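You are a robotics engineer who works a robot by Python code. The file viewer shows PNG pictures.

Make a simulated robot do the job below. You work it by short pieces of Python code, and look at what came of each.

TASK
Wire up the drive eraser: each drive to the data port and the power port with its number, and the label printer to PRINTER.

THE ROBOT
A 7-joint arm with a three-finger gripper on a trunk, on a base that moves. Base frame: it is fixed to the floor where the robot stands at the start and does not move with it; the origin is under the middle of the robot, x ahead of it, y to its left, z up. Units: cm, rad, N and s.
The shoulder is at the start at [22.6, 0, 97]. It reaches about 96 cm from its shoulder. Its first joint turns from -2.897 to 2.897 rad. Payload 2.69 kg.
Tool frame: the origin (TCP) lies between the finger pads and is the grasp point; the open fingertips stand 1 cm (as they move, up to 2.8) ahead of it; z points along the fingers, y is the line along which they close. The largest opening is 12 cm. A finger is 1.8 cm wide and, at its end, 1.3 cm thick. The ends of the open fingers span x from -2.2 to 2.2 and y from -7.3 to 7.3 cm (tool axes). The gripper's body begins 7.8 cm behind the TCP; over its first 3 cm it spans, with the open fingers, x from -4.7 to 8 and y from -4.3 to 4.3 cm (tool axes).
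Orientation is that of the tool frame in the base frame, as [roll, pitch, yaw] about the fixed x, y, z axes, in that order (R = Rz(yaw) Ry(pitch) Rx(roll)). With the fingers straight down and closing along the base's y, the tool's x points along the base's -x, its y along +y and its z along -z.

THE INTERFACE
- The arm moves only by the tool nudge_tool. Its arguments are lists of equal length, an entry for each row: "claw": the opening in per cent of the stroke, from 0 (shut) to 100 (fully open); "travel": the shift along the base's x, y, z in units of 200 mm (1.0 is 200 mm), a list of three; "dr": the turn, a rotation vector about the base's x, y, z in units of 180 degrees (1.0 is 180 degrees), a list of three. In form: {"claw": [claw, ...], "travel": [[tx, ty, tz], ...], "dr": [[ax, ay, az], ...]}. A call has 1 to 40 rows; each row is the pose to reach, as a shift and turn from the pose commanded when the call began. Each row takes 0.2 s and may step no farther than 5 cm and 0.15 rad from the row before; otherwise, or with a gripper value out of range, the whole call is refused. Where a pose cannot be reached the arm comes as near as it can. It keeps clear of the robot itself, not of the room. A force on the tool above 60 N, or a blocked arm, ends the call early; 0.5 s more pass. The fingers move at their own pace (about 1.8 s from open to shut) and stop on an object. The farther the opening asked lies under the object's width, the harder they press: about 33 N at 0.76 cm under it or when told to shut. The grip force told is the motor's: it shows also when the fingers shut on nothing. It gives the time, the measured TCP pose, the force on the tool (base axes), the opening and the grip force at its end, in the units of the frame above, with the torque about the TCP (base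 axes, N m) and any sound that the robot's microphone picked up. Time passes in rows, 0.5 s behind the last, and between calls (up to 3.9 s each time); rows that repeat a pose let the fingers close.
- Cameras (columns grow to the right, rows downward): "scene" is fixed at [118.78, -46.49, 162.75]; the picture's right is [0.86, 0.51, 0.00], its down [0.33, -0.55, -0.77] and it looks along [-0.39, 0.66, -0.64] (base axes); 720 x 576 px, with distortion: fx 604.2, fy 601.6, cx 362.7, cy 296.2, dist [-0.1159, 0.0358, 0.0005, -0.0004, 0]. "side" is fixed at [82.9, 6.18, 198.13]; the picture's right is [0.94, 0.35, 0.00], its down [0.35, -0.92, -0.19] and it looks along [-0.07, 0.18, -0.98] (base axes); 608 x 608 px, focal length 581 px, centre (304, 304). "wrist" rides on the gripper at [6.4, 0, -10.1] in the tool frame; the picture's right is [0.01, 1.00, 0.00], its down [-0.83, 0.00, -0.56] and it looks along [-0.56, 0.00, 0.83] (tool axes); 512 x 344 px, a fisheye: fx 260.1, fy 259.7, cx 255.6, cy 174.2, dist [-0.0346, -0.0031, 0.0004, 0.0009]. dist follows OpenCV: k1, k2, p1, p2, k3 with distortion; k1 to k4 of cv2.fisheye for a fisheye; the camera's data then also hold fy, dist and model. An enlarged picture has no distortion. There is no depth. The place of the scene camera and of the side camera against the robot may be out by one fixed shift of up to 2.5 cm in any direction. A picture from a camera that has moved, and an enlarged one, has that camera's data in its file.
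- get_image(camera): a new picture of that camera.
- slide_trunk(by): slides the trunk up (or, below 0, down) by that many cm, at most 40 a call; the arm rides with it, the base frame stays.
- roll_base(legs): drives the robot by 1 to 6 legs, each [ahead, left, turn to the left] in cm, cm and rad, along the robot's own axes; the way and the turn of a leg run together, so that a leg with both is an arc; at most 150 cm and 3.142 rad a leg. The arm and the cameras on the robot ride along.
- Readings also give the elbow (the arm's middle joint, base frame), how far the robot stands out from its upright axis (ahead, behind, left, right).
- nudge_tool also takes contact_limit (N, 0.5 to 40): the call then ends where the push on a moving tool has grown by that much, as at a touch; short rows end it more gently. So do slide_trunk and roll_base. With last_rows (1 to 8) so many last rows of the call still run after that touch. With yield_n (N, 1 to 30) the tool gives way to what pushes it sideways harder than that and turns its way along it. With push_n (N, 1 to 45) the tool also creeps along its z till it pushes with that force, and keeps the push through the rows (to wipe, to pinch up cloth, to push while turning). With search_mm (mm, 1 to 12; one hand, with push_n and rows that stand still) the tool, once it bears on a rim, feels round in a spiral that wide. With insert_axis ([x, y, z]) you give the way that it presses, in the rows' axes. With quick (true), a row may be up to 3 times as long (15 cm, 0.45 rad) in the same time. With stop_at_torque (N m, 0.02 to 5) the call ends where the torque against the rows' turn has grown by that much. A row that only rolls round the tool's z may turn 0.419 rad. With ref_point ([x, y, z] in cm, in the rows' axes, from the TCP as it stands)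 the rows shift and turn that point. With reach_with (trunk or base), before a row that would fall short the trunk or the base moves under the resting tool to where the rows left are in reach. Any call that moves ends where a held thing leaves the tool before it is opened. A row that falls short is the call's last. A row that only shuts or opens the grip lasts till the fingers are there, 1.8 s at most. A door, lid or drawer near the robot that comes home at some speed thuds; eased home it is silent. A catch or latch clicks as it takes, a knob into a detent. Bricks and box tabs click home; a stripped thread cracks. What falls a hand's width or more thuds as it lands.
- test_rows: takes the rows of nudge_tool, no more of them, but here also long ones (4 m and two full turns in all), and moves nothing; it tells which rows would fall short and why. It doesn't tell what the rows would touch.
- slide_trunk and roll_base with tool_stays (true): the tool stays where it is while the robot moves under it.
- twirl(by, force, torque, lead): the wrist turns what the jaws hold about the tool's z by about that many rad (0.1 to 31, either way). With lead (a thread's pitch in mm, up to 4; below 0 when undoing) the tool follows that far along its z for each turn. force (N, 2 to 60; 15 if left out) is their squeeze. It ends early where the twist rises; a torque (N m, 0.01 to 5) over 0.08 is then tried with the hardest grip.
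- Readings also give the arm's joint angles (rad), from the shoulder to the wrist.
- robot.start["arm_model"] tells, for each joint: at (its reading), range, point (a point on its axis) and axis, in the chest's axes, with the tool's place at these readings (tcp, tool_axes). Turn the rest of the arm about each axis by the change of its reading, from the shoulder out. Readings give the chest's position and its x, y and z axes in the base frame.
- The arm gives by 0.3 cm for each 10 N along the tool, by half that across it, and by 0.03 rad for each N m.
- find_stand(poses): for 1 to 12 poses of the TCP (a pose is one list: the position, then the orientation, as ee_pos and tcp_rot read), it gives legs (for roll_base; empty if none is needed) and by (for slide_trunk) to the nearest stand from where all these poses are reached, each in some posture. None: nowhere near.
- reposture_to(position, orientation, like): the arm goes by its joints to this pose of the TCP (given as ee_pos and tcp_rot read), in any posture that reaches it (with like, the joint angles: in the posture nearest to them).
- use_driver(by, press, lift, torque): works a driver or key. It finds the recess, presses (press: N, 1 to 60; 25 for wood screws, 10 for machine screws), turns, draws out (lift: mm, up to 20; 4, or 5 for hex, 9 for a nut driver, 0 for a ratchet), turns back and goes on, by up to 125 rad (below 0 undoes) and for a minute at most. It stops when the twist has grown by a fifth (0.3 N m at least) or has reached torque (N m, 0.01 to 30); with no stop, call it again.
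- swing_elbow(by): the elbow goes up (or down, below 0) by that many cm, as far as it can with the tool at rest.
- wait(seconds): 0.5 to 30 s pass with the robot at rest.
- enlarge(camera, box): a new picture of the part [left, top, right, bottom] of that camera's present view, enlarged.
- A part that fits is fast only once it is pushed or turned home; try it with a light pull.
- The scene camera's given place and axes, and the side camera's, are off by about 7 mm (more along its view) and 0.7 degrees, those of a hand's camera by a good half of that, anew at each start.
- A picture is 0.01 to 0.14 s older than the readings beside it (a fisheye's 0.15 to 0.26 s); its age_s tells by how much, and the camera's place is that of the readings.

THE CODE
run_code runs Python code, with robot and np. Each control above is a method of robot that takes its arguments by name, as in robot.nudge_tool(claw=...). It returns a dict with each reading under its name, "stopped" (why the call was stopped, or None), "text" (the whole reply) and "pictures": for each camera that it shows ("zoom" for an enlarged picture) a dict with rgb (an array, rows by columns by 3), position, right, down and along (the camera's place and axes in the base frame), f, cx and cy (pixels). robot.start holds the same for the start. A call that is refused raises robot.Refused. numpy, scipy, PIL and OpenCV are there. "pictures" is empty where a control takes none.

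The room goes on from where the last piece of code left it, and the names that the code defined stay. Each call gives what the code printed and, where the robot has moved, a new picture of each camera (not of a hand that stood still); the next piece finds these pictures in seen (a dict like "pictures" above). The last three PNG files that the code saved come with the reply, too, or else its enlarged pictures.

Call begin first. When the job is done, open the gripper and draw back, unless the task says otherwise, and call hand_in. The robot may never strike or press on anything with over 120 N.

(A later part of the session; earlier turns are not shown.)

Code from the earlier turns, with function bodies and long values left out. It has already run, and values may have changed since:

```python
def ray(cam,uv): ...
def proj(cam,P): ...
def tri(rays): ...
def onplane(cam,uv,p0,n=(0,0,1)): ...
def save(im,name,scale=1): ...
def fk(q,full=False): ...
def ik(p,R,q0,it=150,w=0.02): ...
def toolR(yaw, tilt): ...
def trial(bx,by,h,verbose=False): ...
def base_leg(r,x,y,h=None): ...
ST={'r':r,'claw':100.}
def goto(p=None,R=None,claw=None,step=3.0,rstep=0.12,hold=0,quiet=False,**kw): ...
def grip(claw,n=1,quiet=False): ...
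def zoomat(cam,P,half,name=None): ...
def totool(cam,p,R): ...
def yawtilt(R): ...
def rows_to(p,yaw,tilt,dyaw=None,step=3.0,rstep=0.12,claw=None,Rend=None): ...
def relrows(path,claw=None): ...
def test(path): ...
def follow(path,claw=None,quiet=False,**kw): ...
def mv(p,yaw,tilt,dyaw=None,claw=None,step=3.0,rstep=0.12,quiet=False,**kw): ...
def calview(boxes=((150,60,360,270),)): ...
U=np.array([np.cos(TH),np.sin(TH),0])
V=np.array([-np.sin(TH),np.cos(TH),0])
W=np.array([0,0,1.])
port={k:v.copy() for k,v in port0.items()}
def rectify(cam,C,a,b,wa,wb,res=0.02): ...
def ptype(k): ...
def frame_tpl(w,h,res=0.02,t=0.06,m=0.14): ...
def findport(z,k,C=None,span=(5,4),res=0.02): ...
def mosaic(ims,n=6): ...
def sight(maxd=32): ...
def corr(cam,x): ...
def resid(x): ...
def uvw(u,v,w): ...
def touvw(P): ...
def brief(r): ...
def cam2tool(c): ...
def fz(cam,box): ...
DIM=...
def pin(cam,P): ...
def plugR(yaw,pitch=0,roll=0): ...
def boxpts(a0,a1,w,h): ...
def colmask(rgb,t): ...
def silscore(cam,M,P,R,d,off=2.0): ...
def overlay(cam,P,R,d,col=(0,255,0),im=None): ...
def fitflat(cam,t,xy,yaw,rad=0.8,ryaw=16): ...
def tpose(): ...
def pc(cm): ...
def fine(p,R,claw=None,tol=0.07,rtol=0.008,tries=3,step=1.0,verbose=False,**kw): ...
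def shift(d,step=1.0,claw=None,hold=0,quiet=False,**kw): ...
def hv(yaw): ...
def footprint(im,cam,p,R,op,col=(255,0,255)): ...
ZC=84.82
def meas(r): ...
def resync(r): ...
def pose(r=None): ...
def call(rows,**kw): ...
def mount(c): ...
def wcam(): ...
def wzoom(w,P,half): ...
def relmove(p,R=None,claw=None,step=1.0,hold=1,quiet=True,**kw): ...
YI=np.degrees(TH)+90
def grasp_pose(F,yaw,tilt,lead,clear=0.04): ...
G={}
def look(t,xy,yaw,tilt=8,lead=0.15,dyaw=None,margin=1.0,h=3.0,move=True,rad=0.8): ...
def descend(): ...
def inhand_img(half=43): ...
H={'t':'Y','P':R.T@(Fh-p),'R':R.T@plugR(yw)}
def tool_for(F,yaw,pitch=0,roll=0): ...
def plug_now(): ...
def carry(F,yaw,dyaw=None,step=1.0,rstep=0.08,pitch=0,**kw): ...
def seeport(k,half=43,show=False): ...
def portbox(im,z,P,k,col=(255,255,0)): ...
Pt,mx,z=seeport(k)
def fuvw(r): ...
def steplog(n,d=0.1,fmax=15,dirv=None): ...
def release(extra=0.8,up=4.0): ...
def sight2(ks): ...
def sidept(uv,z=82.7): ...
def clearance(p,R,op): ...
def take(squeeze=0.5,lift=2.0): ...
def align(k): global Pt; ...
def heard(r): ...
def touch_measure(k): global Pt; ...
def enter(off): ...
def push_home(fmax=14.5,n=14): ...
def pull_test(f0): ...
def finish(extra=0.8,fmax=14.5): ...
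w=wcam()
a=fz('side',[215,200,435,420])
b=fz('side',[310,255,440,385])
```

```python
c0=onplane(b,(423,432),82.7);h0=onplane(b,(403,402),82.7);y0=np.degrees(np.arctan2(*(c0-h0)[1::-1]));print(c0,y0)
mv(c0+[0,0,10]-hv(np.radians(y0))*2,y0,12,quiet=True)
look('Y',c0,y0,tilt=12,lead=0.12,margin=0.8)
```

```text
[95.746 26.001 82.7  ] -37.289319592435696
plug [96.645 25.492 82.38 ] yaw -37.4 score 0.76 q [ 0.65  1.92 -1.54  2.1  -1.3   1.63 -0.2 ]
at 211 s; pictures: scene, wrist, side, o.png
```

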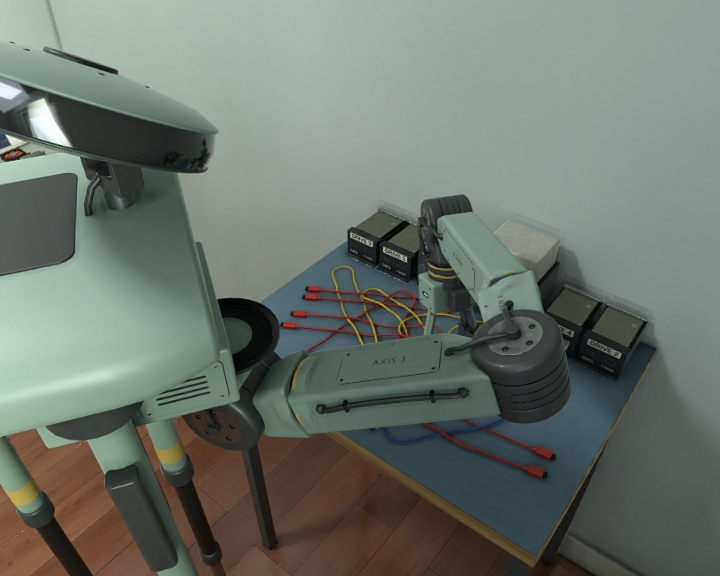

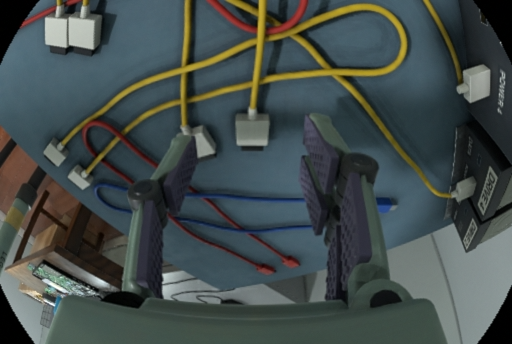

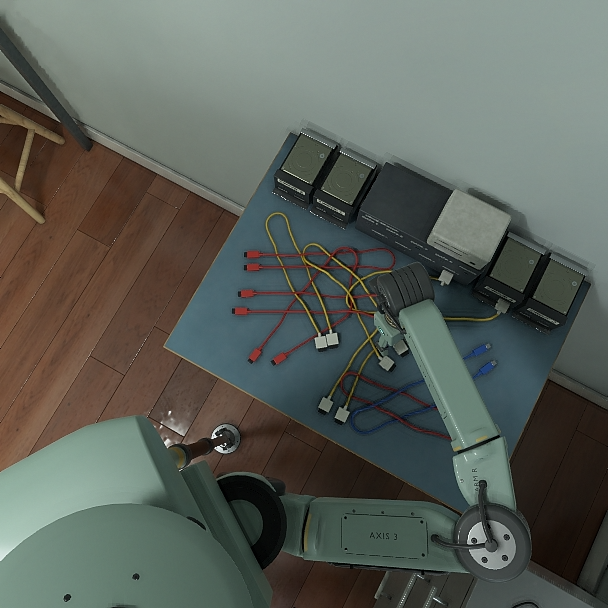

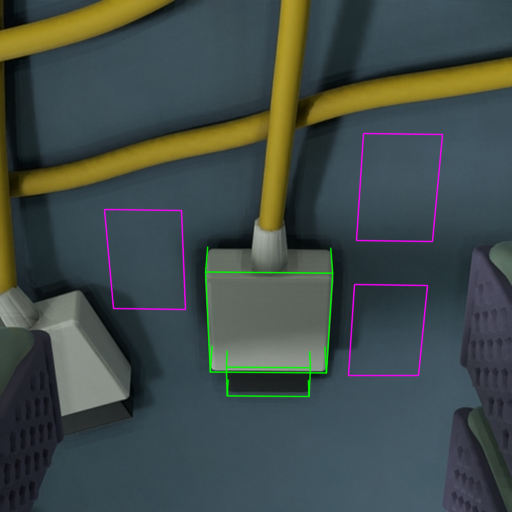

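```python
if take():
    shift([0,0,4],quiet=True)
    carry(uvw(89,46,89),YI,step=1.0,contact_limit=5)
    carry(port['P3']-V*3.0,YI,contact_limit=5)
    z=inhand_img(55);save(overlay(z,*plug_now(),DIM['Y']),'o2.png')
```

```text
second look [0.023 0.012 0.   ] -0.1 0.77
t 215.4 p [94.24 27.21 85.28] yaw -37.5 tilt 12.1 F [0.9, 1.3, 0.9] M [0.02, -0.02, 0.0] w 3.01 0.0 q [ 0.63  1.88 -1.61  2.1  -1.35  1.59 -0.17] 
t 217.3 p [94.25 27.21 85.28] yaw -37.4 tilt 12.1 F [0.09, 0.11, -0.14] M [0.01, 0.0, -0.01] w 2.21 18.8 q [ 0.63  1.88 -1.61  2.1  -1.35  1.59 -0.17] 
in hand [-2.326 -0.055  3.458] yaw off 0.9 score 0.60
t 218.8 p [94.27 27.26 87.11] yaw -37.4 tilt 12.1 F [-0.9, 0.2, 0.2] M [0.02, 0.0, 0.01] w 2.21 19.0 q [ 0.64  1.9  -1.57  2.1  -1.32  1.62 -0.18] 
t 226.3 p [94.   30.12 91.75] yaw 81.0 tilt 11.9 F [-0.9, -0.1, -0.3] M [0.02, 0.02, -0.04] w 2.21 18.4 q [ 0.78  1.7  -1.3   2.18 -1.47  1.58 -2.26] 
t 230.8 p [93.52 38.11 87.64] yaw 81.0 tilt 11.9 F [0.9, -0.2, 1.0] M [-0.01, 0.0, 0.0] w 2.21 18.5 q [ 0.6   1.67 -1.44  1.97 -1.58  1.51 -2.3 ]
at 231 s; pictures: scene, wrist, side, o.png, o2.png
```

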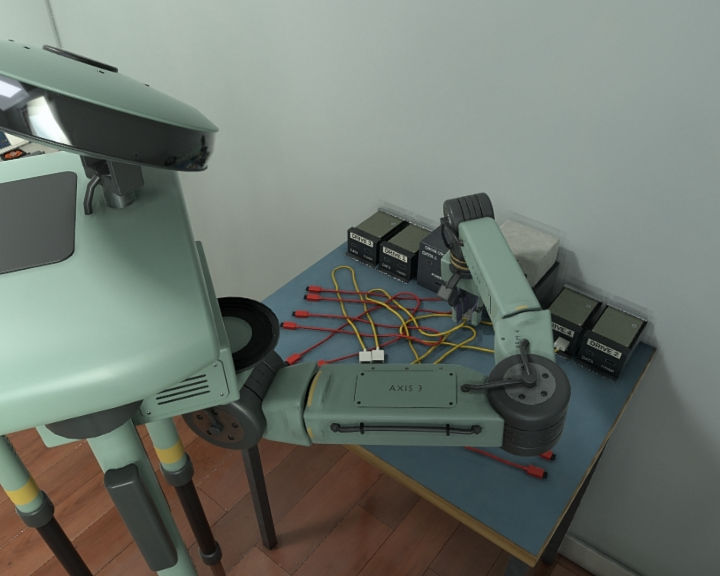

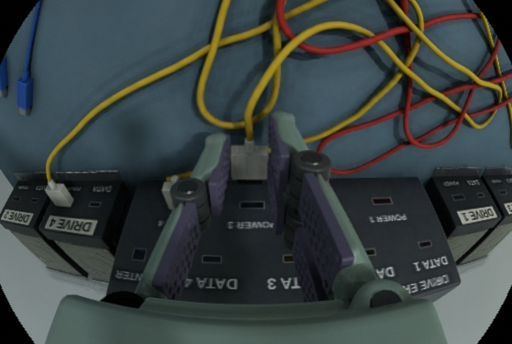

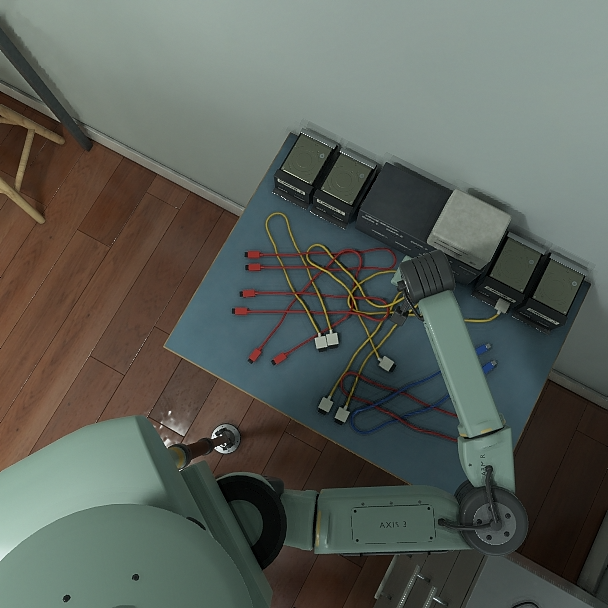

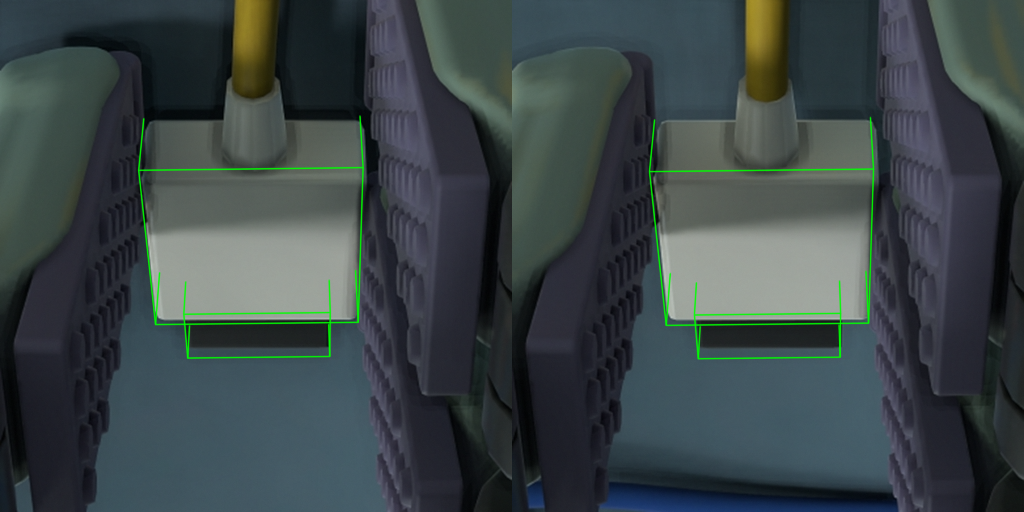

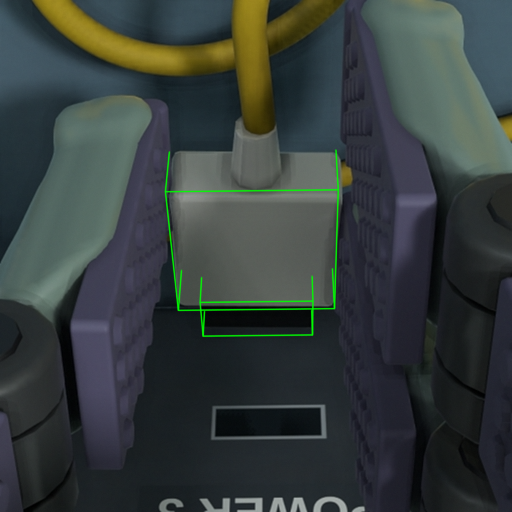

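```python
def square(pitch=0,tilt=None):
    # the flat pads align the plug's yaw with the tool; keep the nose tip where it was
    t=np.radians(G['tilt'] if tilt is None else tilt)
    H['R']=toolR(0,t).T@plugR(0,np.radians(pitch))
def approach(k,low=None):
    d=DIM[H['t']]
    low=d['nh']+0.15 if low is None else low
    Pt_,mx,z=seeport(k)
    tgt=port[k].copy()
    if mx>0.7:tgt=tgt+U*((Pt_-tgt)@U)
    p,R=tool_for(tgt-V*(d['nl']+0.5)-W*low,np.radians(YI));r=relmove(p,R,step=0.5,contact_limit=5)
    o=touch_measure(k)
    if o is None or o[1]<0.6 or abs(o[0][2]-low)>0.4 or abs(o[0]@U)>0.4:
        save(G['im1'],'o.png');print('check');return False
    enter(o[0]);return True
square(-2)
approach('P3')
```

```text
port P3 seen at [87.361 56.683 84.846] diff [-0.081 -0.     0.138] score 0.89 (1.04, 1)
t 234.5 p [93.89 40.37 86.87] yaw 82.2 tilt 14.3 F [0.5, -1.7, -0.9] M [-0.04, 0.0, 0.01] w 2.21 19.4 q [ 0.57  1.66 -1.47  1.93 -1.64  1.47 -2.33] STOP: stopped in row 10: the force on the tool changed by as much as was asked; the commanded pose now lies on the row's line, as far along as the tool got
touch: tip [87.35  56.894 84.072] port-tip [ 0.051 -0.     0.579] port-stored [-0.04   0.211 -0.056] score 0.83 F [ 0.247 -1.389 -0.4  ]
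t 238.2 p [93.94 40.45 87.5 ] yaw 82.2 tilt 14.3 F [0.0, -0.7, 0.1] M [0.02, -0.02, 0.01] w 2.21 18.2 q [ 0.56  1.67 -1.46  1.92 -1.62  1.48 -2.34] STOP: stopped in row 6: the force on the tool changed by as much as was asked; the commanded pose now lies on the row's line, as far along as the tool got
gap [ 0.07  -0.59   0.035] F [-0.207 -0.393 -0.65 ]
at 239 s; pictures: scene, wrist, side, o.png
```

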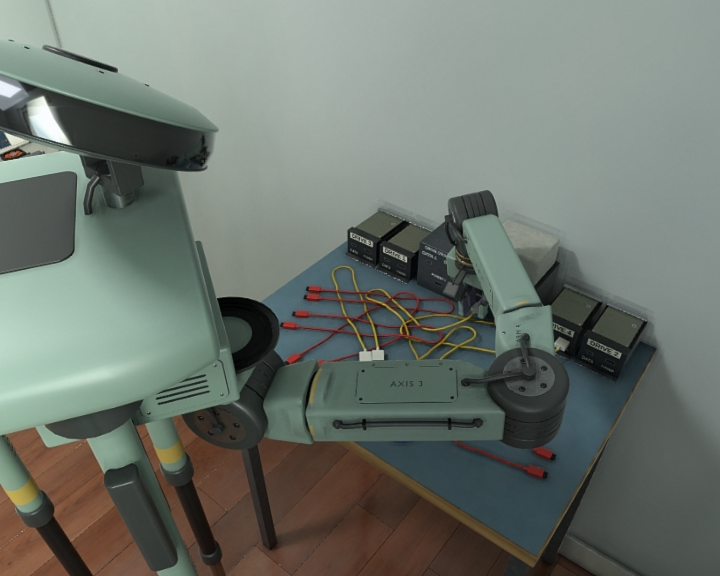

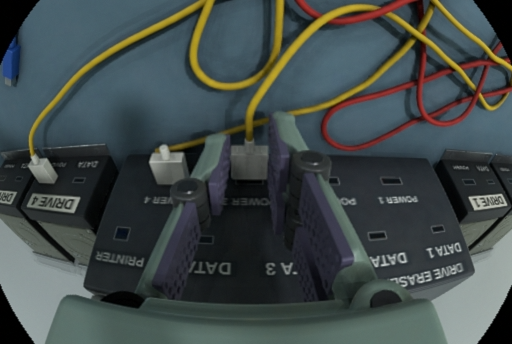

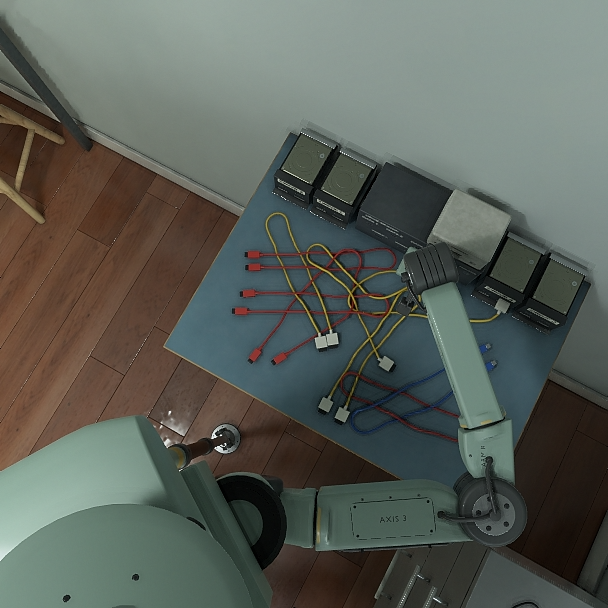

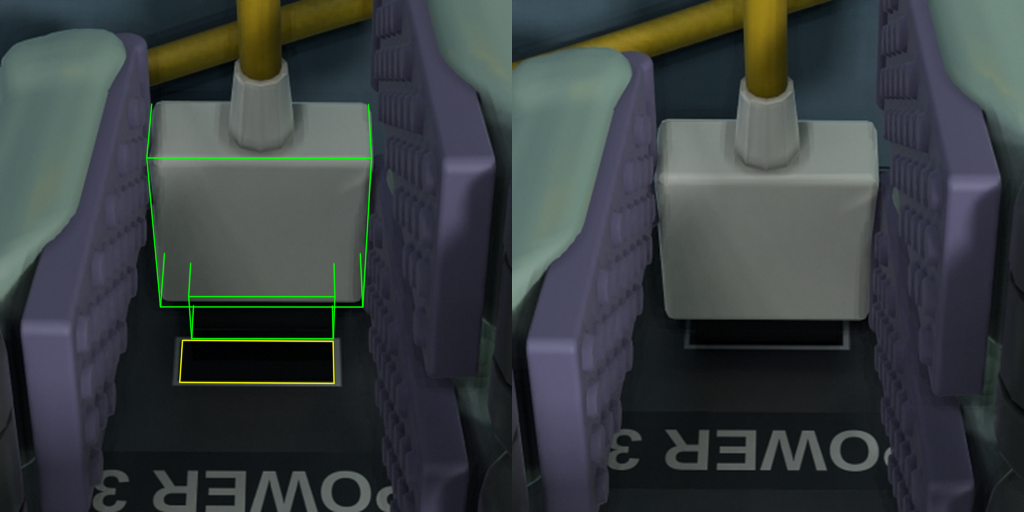

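```python
if finish():
    mv([104,30,96],40,5,claw=50)
    a=fz('side',[215,200,435,420])
    save(a['rgb'],'o2.png')
```

```text
0 gap [ 0.004 -0.594  0.082] F [ 0.226 -3.674  0.27 ] 2.21 18.5 []
  1 gap [-0.006 -0.573  0.076] F [ 1.386 -5.955  1.35 ] 2.21 18.6 []
  2 gap [-0.096 -0.465  0.136] F [ 1.631 -7.687  2.78 ] 2.21 18.6 []
  3 gap [-0.099 -0.42   0.14 ] F [ 1.548 -8.457  2.55 ] 2.21 18.8 []
  4 gap [-0.043 -0.346  0.133] F [  1.591 -11.41    2.45 ] 2.21 18.6 []
  5 gap [-0.048 -0.324  0.125] F [  0.804 -12.056   0.58 ] 2.21 18.3 []
  6 gap [ 0.005 -0.061  0.16 ] F [ 0.677 -9.438  1.5  ] 2.21 18.0 ['heard: snap']
  7 gap [-0.141  0.029  0.115] F [ -0.848 -13.299   0.88 ] 2.21 18.8 []
  8 gap [-0.007  0.057 -0.075] F [  0.613 -15.133   2.38 ] 2.21 18.6 []
pull [1.02  3.931 0.02 ] gap [-0.012  0.077  0.003] []
t 251.5 p [93.91 40.34 91.66] yaw 82.3 tilt 14.4 F [0.3, -0.6, 0.3] M [0.0, 0.02, -0.05] w 3.05 0.1 q [ 0.56  1.72 -1.39  1.9  -1.55  1.52 -2.35] 
t 253.4 p [104.    29.98  95.89] yaw 40.2 tilt 4.9 F [0.5, 0.4, -0.7] M [-0.03, 0.0, -0.03] w 6.03 0.1 q [ 0.83  1.81 -1.32  1.9  -1.34  1.7  -1.86]
at 253 s; pictures: scene, wrist, side, o.png, o2.png
```

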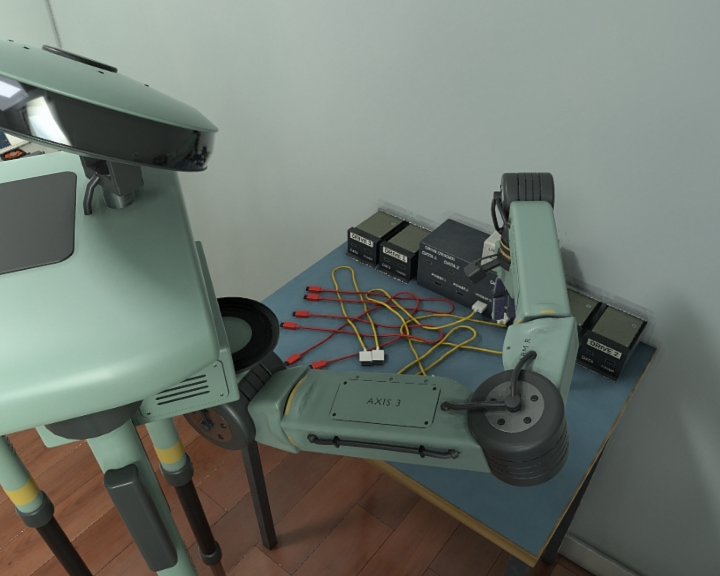

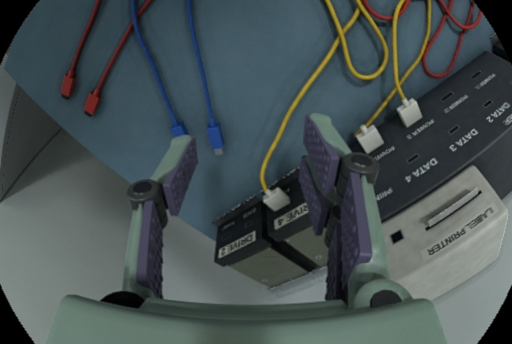

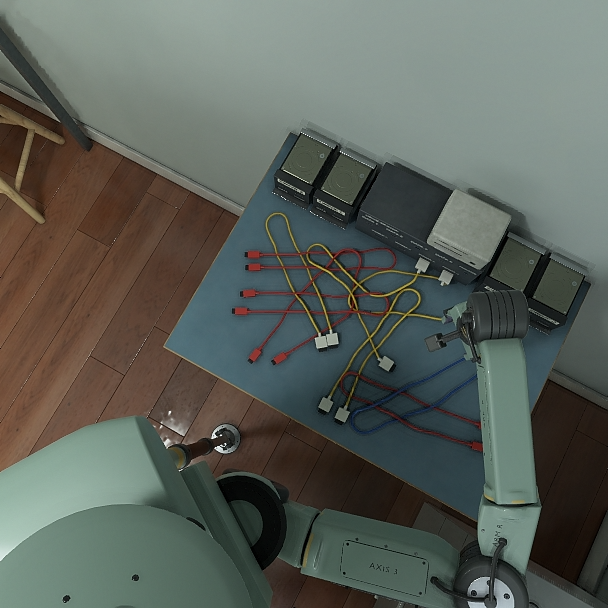

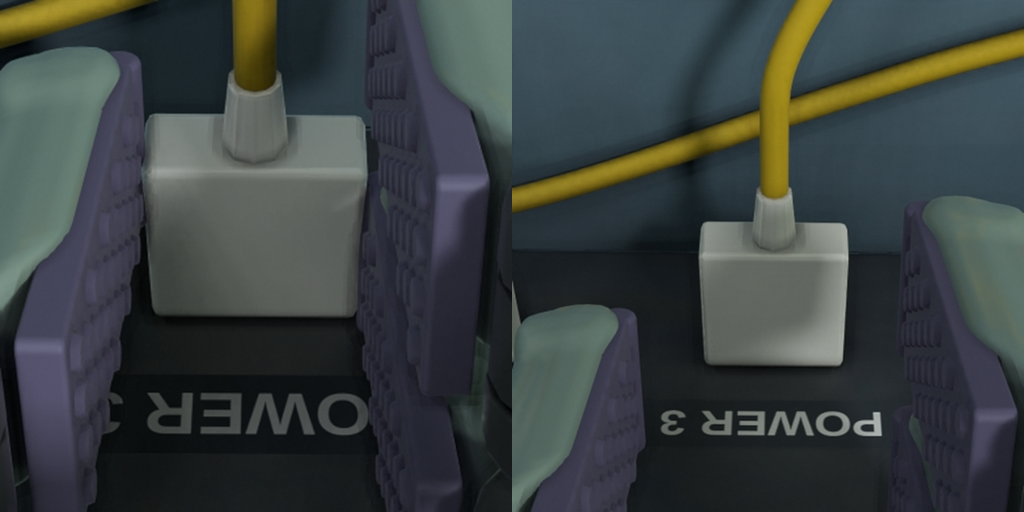

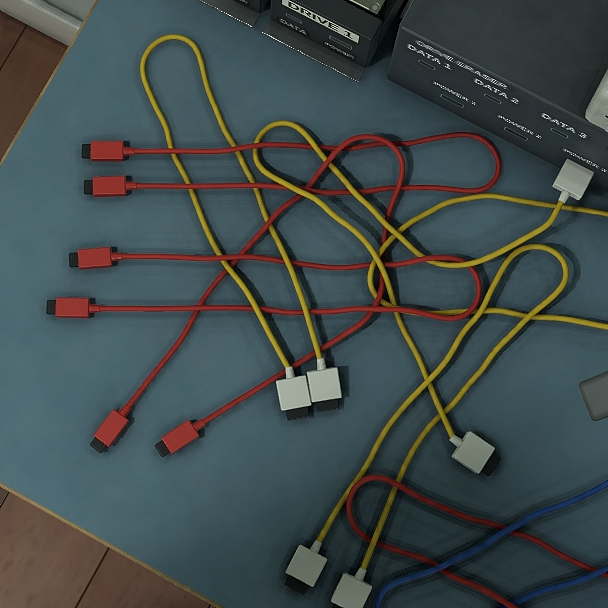

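```python
c0=onplane(a,(305,567),82.7);h0=onplane(a,(318,545),82.7);y0=np.degrees(np.arctan2(*(c0-h0)[1::-1]));print(c0,y0)
p,R=grasp_pose(c0+hv(np.radians(y0))*1.1,np.radians(y0),8,0.15)
for dz in(0,3):print(test(rows_to(p+[0,0,dz],np.radians(y0),np.radians(8),dyaw=np.radians(y0-40)))['text'])
print(test(rows_to(p+[0,0,0],np.radians(y0+180),0))['text'])
mv(c0+[0,3,12],y0+60,5,quiet=True)
look('Y',c0,y0,tilt=8,lead=0.12,margin=0.6)
```

```text
[85.714 10.295 82.7  ] -100.85668552892115
would fall short: row 21 (row 21: joint 4 at its end (1 is at the shoulder); short by 1.1 cm and 0.087 rad; the last pose is in reach with the trunk moved by -5.0 cm; with reach_with the robot looks for a place from which the rows are in reach)
every row is in reach
would fall short: row 9, 10 (row 9: joint 4 at its end (1 is at the shoulder); short by 2.1 cm and 0.052 rad; the last pose is in reach with the trunk moved by -10.0 cm; with reach_with the robot looks for a place from which the rows are in reach)
plug [85.56   9.481 82.38 ] yaw -97.3 score 0.71 q [ 0.93  1.87 -1.33  2.56 -1.08  1.52  1.12]
at 260 s; pictures: scene, wrist, side, o.png
```

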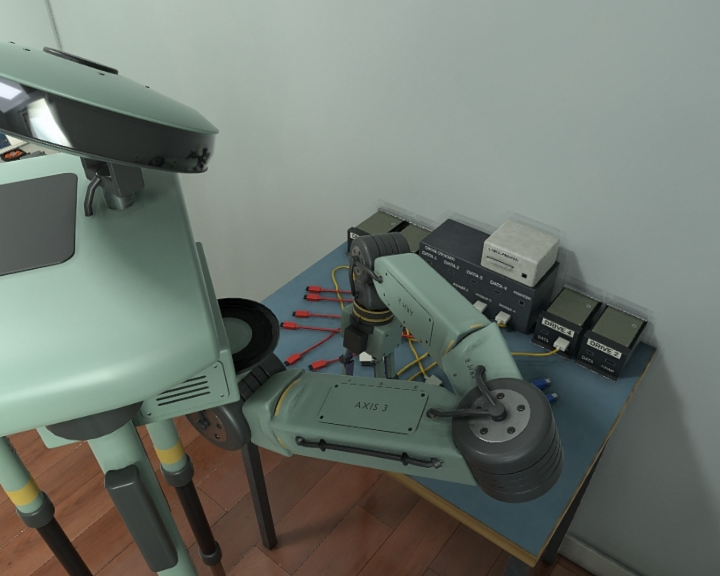

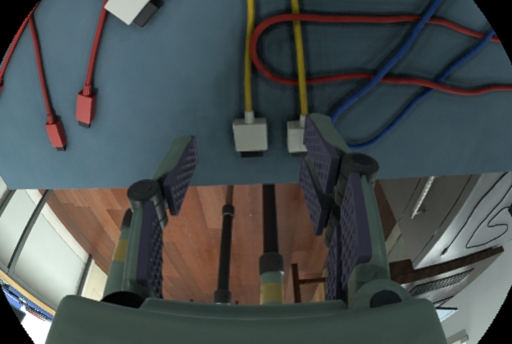

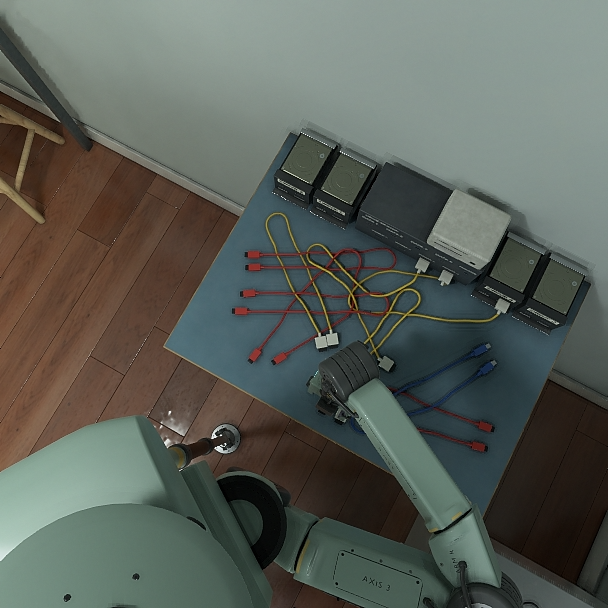

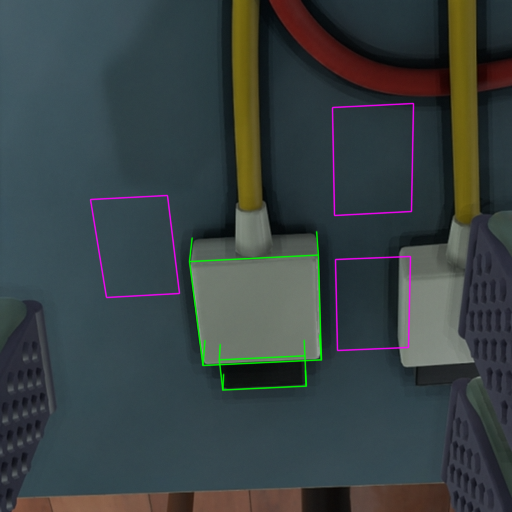

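```python
def rebase(x,y,h=None):
    r=robot.roll_base(legs=base_leg(ST['r'],x,y,None if h is None else np.radians(h)),tool_stays=True);resync(r);brief(r);print(r['robot x, y, heading']);return r
def thumb_push(F,yaw,t,side,dist,reverse,op=4.0,show=True):
    # single thumb just behind the plug's rear face, on the plug's 'side' (+1 left, -1 right), pushing it the other way
    d=DIM[t];h=hv(yaw);l=hv(yaw+np.pi/2)
    ty=yaw+(np.pi if reverse else 0)
    p=F-h*(d['L']+1.05)+l*side*(0.72-op/2);p[2]=ZC+0.12
    return p,toolR(ty,0),-l*side*(dist+0.4)
F4a,yw4a=G['F'].copy(),G['yaw']
shift([0,0,3],quiet=True)
rebase(62,-35)
p,R,dv=thumb_push(F4a,yw4a,'Y',+1,2.5,True)
mv(p+[0,0,3.5],np.degrees(yw4a)+180,0,dyaw=180,claw=pc(4.0))
grip(pc(4.0),2,True)
w=wcam();z=wzoom(w,p-[0,0,2.5],70)
F,yw,s=fitflat(z,'Y',(F4a-hv(yw4a)*1.1)[:2],yw4a,rad=0.4);print(F,np.degrees(yw),s)
p,R,dv=thumb_push(F,yw,'Y',+1,2.5,True)
save(footprint(overlay(z,F,plugR(yw),DIM['Y']),z,p,R,4.0),'o.png')
```

```text
t 262.9 p [86.3  12.05 91.14] yaw -100.9 tilt 8.0 F [-0.6, 0.3, -0.8] M [0.02, -0.07, -0.01] w 6.03 0.0 q [ 0.82  1.9  -1.36  2.3  -1.07  1.58  0.98] 
[62.03, -34.54, 0.873]
t 269.2 p [84.68 12.8  88.51] yaw 79.0 tilt -0.2 F [0.8, 0.1, 0.9] M [0.02, 0.03, 0.02] w 4.05 0.0 q [ 0.78  1.67 -1.31  2.4  -1.31  1.67 -2.  ] 
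[85.702  9.478 82.38 ] -97.24211650766352 0.6740336149910254
at 270 s; pictures: scene, wrist, side, o.png
```

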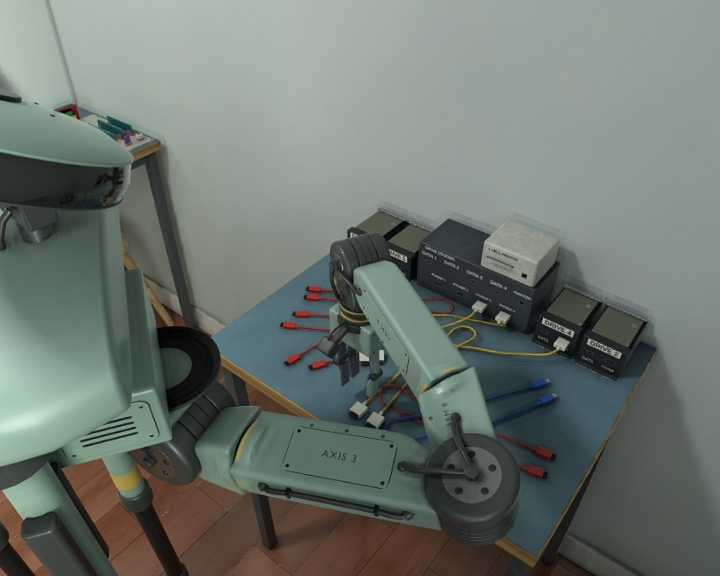

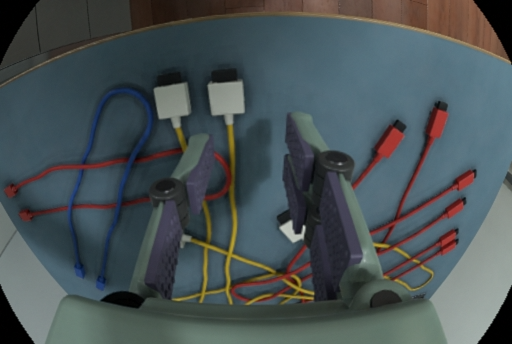

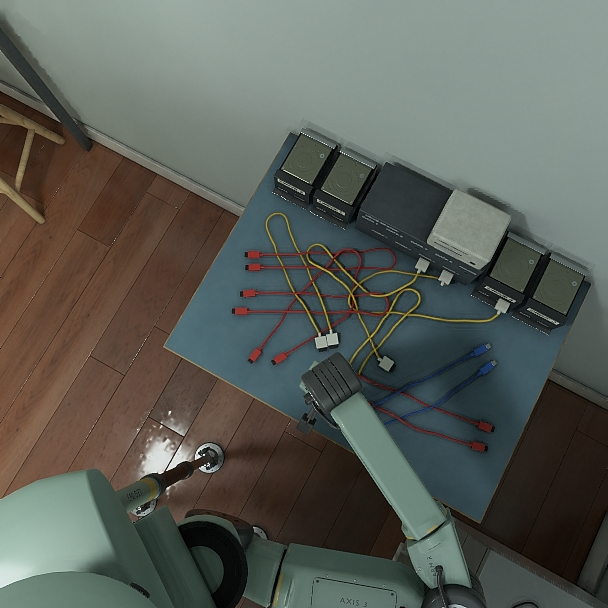

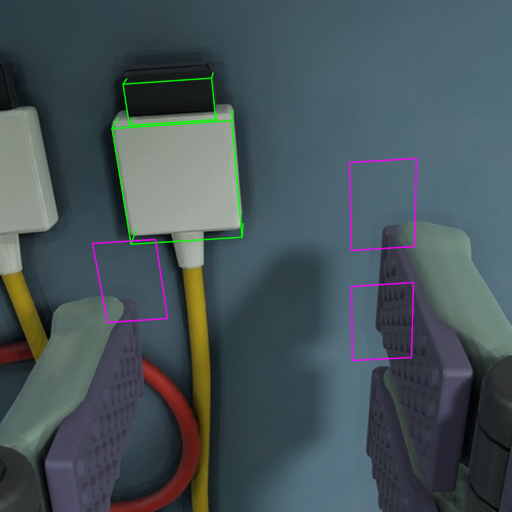

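```python
relmove(p+[0,0,1.5],R);r=relmove(p,step=0.3,contact_limit=4,quiet=False)
r=shift(dv,step=0.4,contact_limit=6)
shift(-dv/np.linalg.norm(dv)*0.3,quiet=True);shift([0,0,4],quiet=True)
w=wcam();z=wzoom(w,F+dv,70);save(z['rgb'],'o2.png')
c0=F-hv(yw)*1.1+dv*0.85
look('Y',c0,np.degrees(yw),tilt=8,lead=0.12,dyaw=-180,margin=0.8)
```

```text
t 272.0 p [84.72 12.91 85.01] yaw 82.8 tilt -0.2 F [-0.1, -0.3, 0.9] M [0.0, 0.01, -0.04] w 4.05 0.2 q [ 0.78  1.62 -1.4   2.42 -1.41  1.64 -2.06] 
t 274.0 p [81.89 13.39 84.99] yaw 82.8 tilt -0.2 F [0.3, 1.5, -0.3] M [0.01, 0.01, 0.03] w 4.05 0.6 q [ 0.69  1.64 -1.41  2.43 -1.4   1.62 -1.96] 
plug [82.484  9.932 82.38 ] yaw -109.5 score 0.72 q [ 0.73  1.91 -1.45  2.33 -1.13  1.5   1.01]
at 283 s; pictures: scene, wrist, side, o2.png, o.png
```

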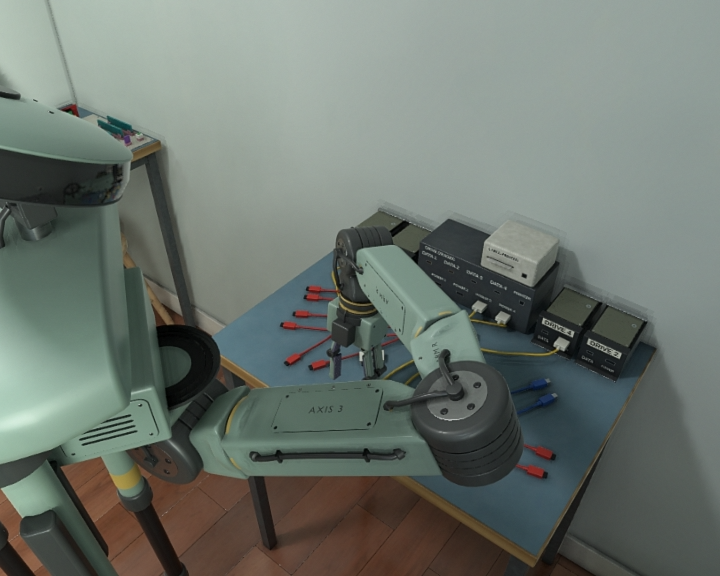

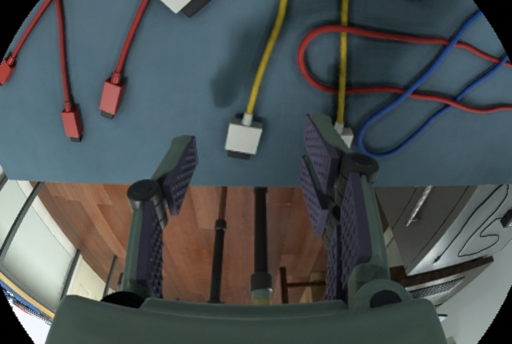

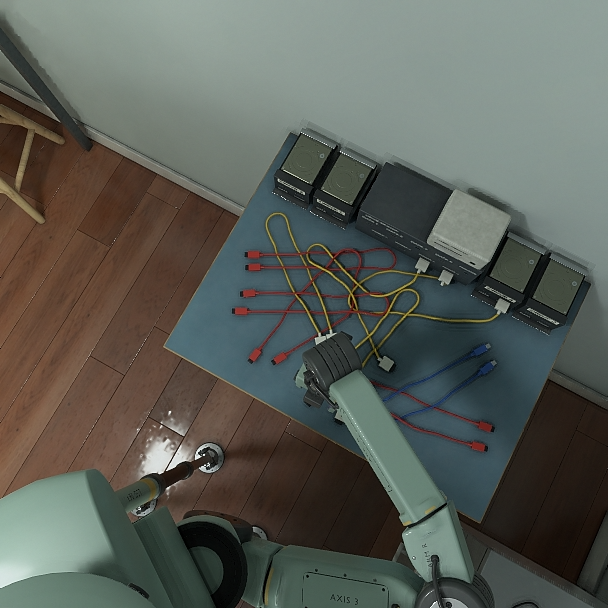

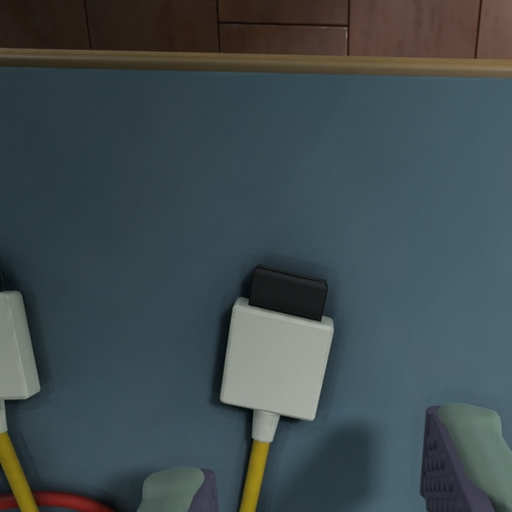

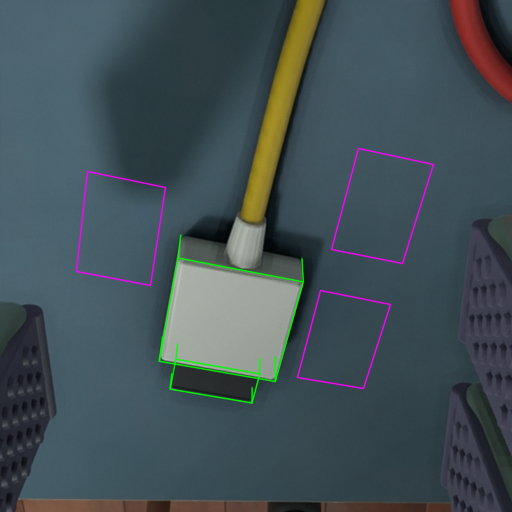

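```python
if take():
    square(0)
    carry([84,13,89],-100,contact_limit=5)
    carry([93,21,96],-10,dyaw=90,contact_limit=5)
    carry([91,34,94],YI,dyaw=92,contact_limit=5)
    carry(port['P2']-V*3.5+W*2,YI,contact_limit=5)
    carry(port['P2']-V*3.0,YI,contact_limit=5)
    z=inhand_img(55);save(overlay(z,*plug_now(),DIM['Y']),'o2.png')
```

```text
second look [ 0.033 -0.059  0.   ] -0.5 0.79
t 287.2 p [83.26 12.37 85.22] yaw -109.6 tilt 8.4 F [0.7, -0.2, 1.9] M [0.06, -0.03, -0.01] w 3.02 0.2 q [ 0.74  1.83 -1.51  2.35 -1.21  1.47  1.23] 
t 289.1 p [83.26 12.36 85.2 ] yaw -109.8 tilt 8.4 F [0.5, -0.38, 0.83] M [-0.06, 0.06, 0.0] w 2.21 19.0 q [ 0.74  1.83 -1.51  2.35 -1.21  1.47  1.24] 
in hand [-2.165 -0.036  3.155] yaw off -0.3 score 0.62
t 290.5 p [83.41 12.51 87.18] yaw -109.8 tilt 8.1 F [0.2, 0.4, -0.8] M [-0.03, -0.01, -0.01] w 2.21 19.3 q [ 0.74  1.86 -1.46  2.34 -1.15  1.5   1.23] 
t 293.2 p [84.56 15.6  91.85] yaw -100.0 tilt 8.2 F [-0.3, 0.4, 0.0] M [-0.03, 0.0, 0.02] w 2.21 18.6 q [ 0.69  1.88 -1.38  2.2  -1.08  1.61  1.  ] 
t 298.1 p [90.38 21.46 98.55] yaw -9.8 tilt 8.3 F [-0.3, -0.2, 0.4] M [0.0, -0.03, 0.04] w 2.21 19.2 q [ 0.63  1.87 -1.24  2.   -1.24  1.84 -0.66] 
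t 302.7 p [90.62 31.7  96.9 ] yaw 82.0 tilt 7.4 F [0.5, 1.1, -0.1] M [-0.03, -0.05, 0.04] w 2.21 19.2 q [ 0.5   1.77 -1.29  1.78 -1.41  1.71 -2.38] 
t 307.2 p [88.33 38.47 89.56] yaw 82.0 tilt 8.2 F [-0.1, -0.2, -0.7] M [0.03, -0.02, -0.01] w 2.21 18.5 q [ 0.34  1.69 -1.44  1.63 -1.54  1.59 -2.4 ] 
t 308.6 p [88.65 38.88 87.59] yaw 82.0 tilt 8.2 F [0.5, -0.3, -0.2] M [-0.04, -0.01, 0.0] w 2.21 19.0 q [ 0.33  1.67 -1.47  1.62 -1.57  1.57 -2.4 ]
at 309 s; pictures: scene, wrist, side, o.png, o2.png
```

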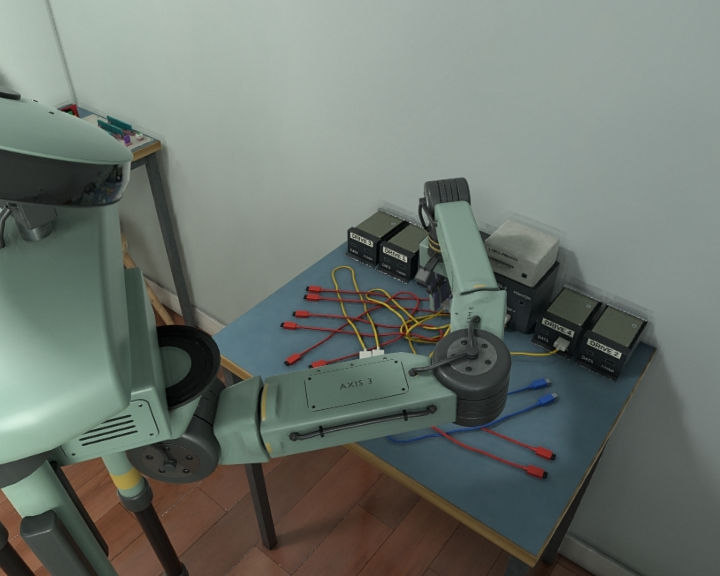

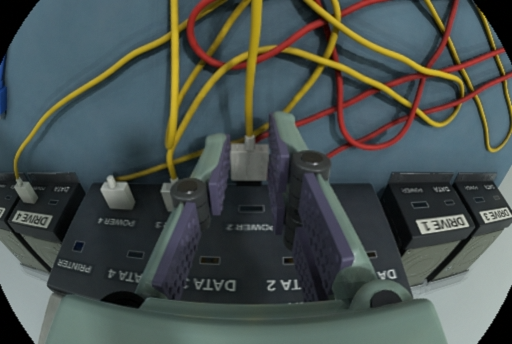

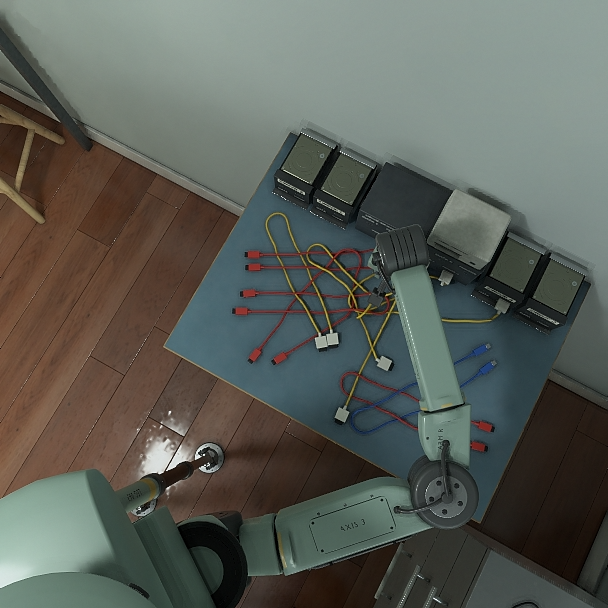

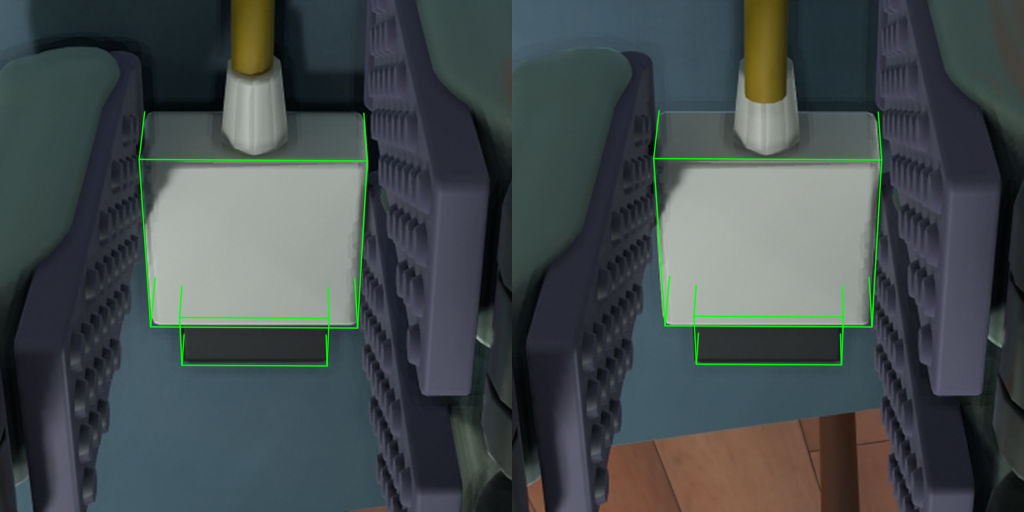

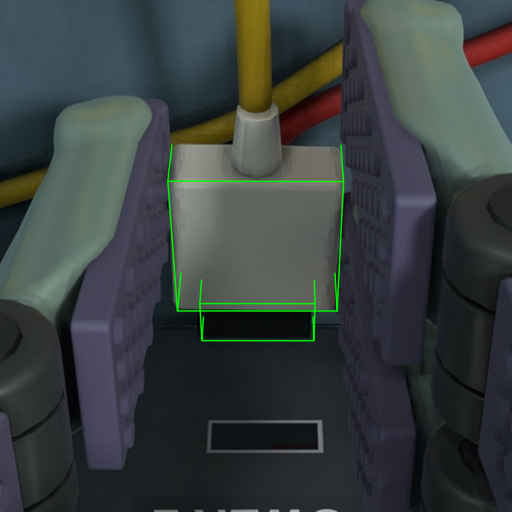

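```python
if approach('P2'):
    import shutil;shutil.copy('o.png','o1.png')
    if finish():
        mv([104,30,96],40,5,claw=50)
        a=fz('side',[215,200,435,420]);save(a['rgb'],'o2.png')
```

```text
port P2 seen at [82.269 56.595 84.847] diff [0.055 0.    0.05 ] score 0.88 (1.04, 1)
t 312.6 p [88.98 41.56 87.02] yaw 81.9 tilt 7.6 F [-0.6, -1.8, 0.2] M [-0.05, 0.02, -0.02] w 2.21 18.9 q [ 0.26  1.66 -1.48  1.5  -1.57  1.56 -2.46] STOP: stopped in row 10: the force on the tool changed by as much as was asked; the commanded pose now lies on the row's line, as far along as the tool got
touch: tip [82.332 56.851 84.201] port-tip [-0.013  0.     0.497] port-stored [ 0.104  0.256 -0.099] score 0.65 F [ 0.273 -1.143  0.1  ]
t 316.1 p [88.94 41.62 87.49] yaw 82.0 tilt 7.7 F [0.0, -0.6, -0.4] M [-0.03, 0.0, 0.01] w 2.21 19.0 q [ 0.26  1.66 -1.48  1.5  -1.57  1.56 -2.46] STOP: stopped in row 6: the force on the tool changed by as much as was asked; the commanded pose now lies on the row's line, as far along as the tool got
gap [-0.057 -0.646  0.009] F [-0.543  0.125 -0.43 ]
  0 gap [-0.045 -0.608 -0.041] F [-0.678 -3.277 -0.05 ] 2.21 19.3 []
  1 gap [-0.06  -0.635 -0.044] F [-1.091 -6.577  0.66 ] 2.21 18.9 []
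  2 gap [-0.067 -0.617 -0.054] F [-1.296 -7.768  0.34 ] 2.21 19.0 []
  3 gap [-0.18  -0.496  0.011] F [-1.361 -8.453  0.16 ] 2.21 18.8 []
  4 gap [-0.111 -0.345 -0.049] F [ -1.927 -11.381   2.2  ] 2.21 19.0 []
  5 gap [-0.125 -0.105 -0.089] F [-1.438 -9.555  0.24 ] 2.21 19.0 []
  6 gap [-0.137  0.075 -0.009] F [ -0.732 -10.334   1.35 ] 2.21 18.9 ['heard: snap']
  7 gap [-0.114  0.085 -0.012] F [ -0.568 -15.926   2.11 ] 2.21 18.9 []
pull [-2.535  1.642 -0.17 ] gap [-0.099  0.085 -0.008] []
t 327.5 p [88.94 41.4  91.61] yaw 81.5 tilt 7.7 F [-0.1, -0.8, 0.0] M [0.06, 0.02, 0.05] w 2.98 0.0 q [ 0.26  1.72 -1.43  1.47 -1.52  1.61 -2.46] 
t 329.4 p [104.14  29.93  96.17] yaw 40.0 tilt 5.3 F [0.0, 0.3, -0.8] M [-0.01, -0.01, 0.02] w 6.0 0.0 q [ 0.64  1.8  -1.37  1.6  -1.42  1.72 -1.98]
at 329 s; pictures: scene, wrist, side, o1.png, o.png, o2.png
```

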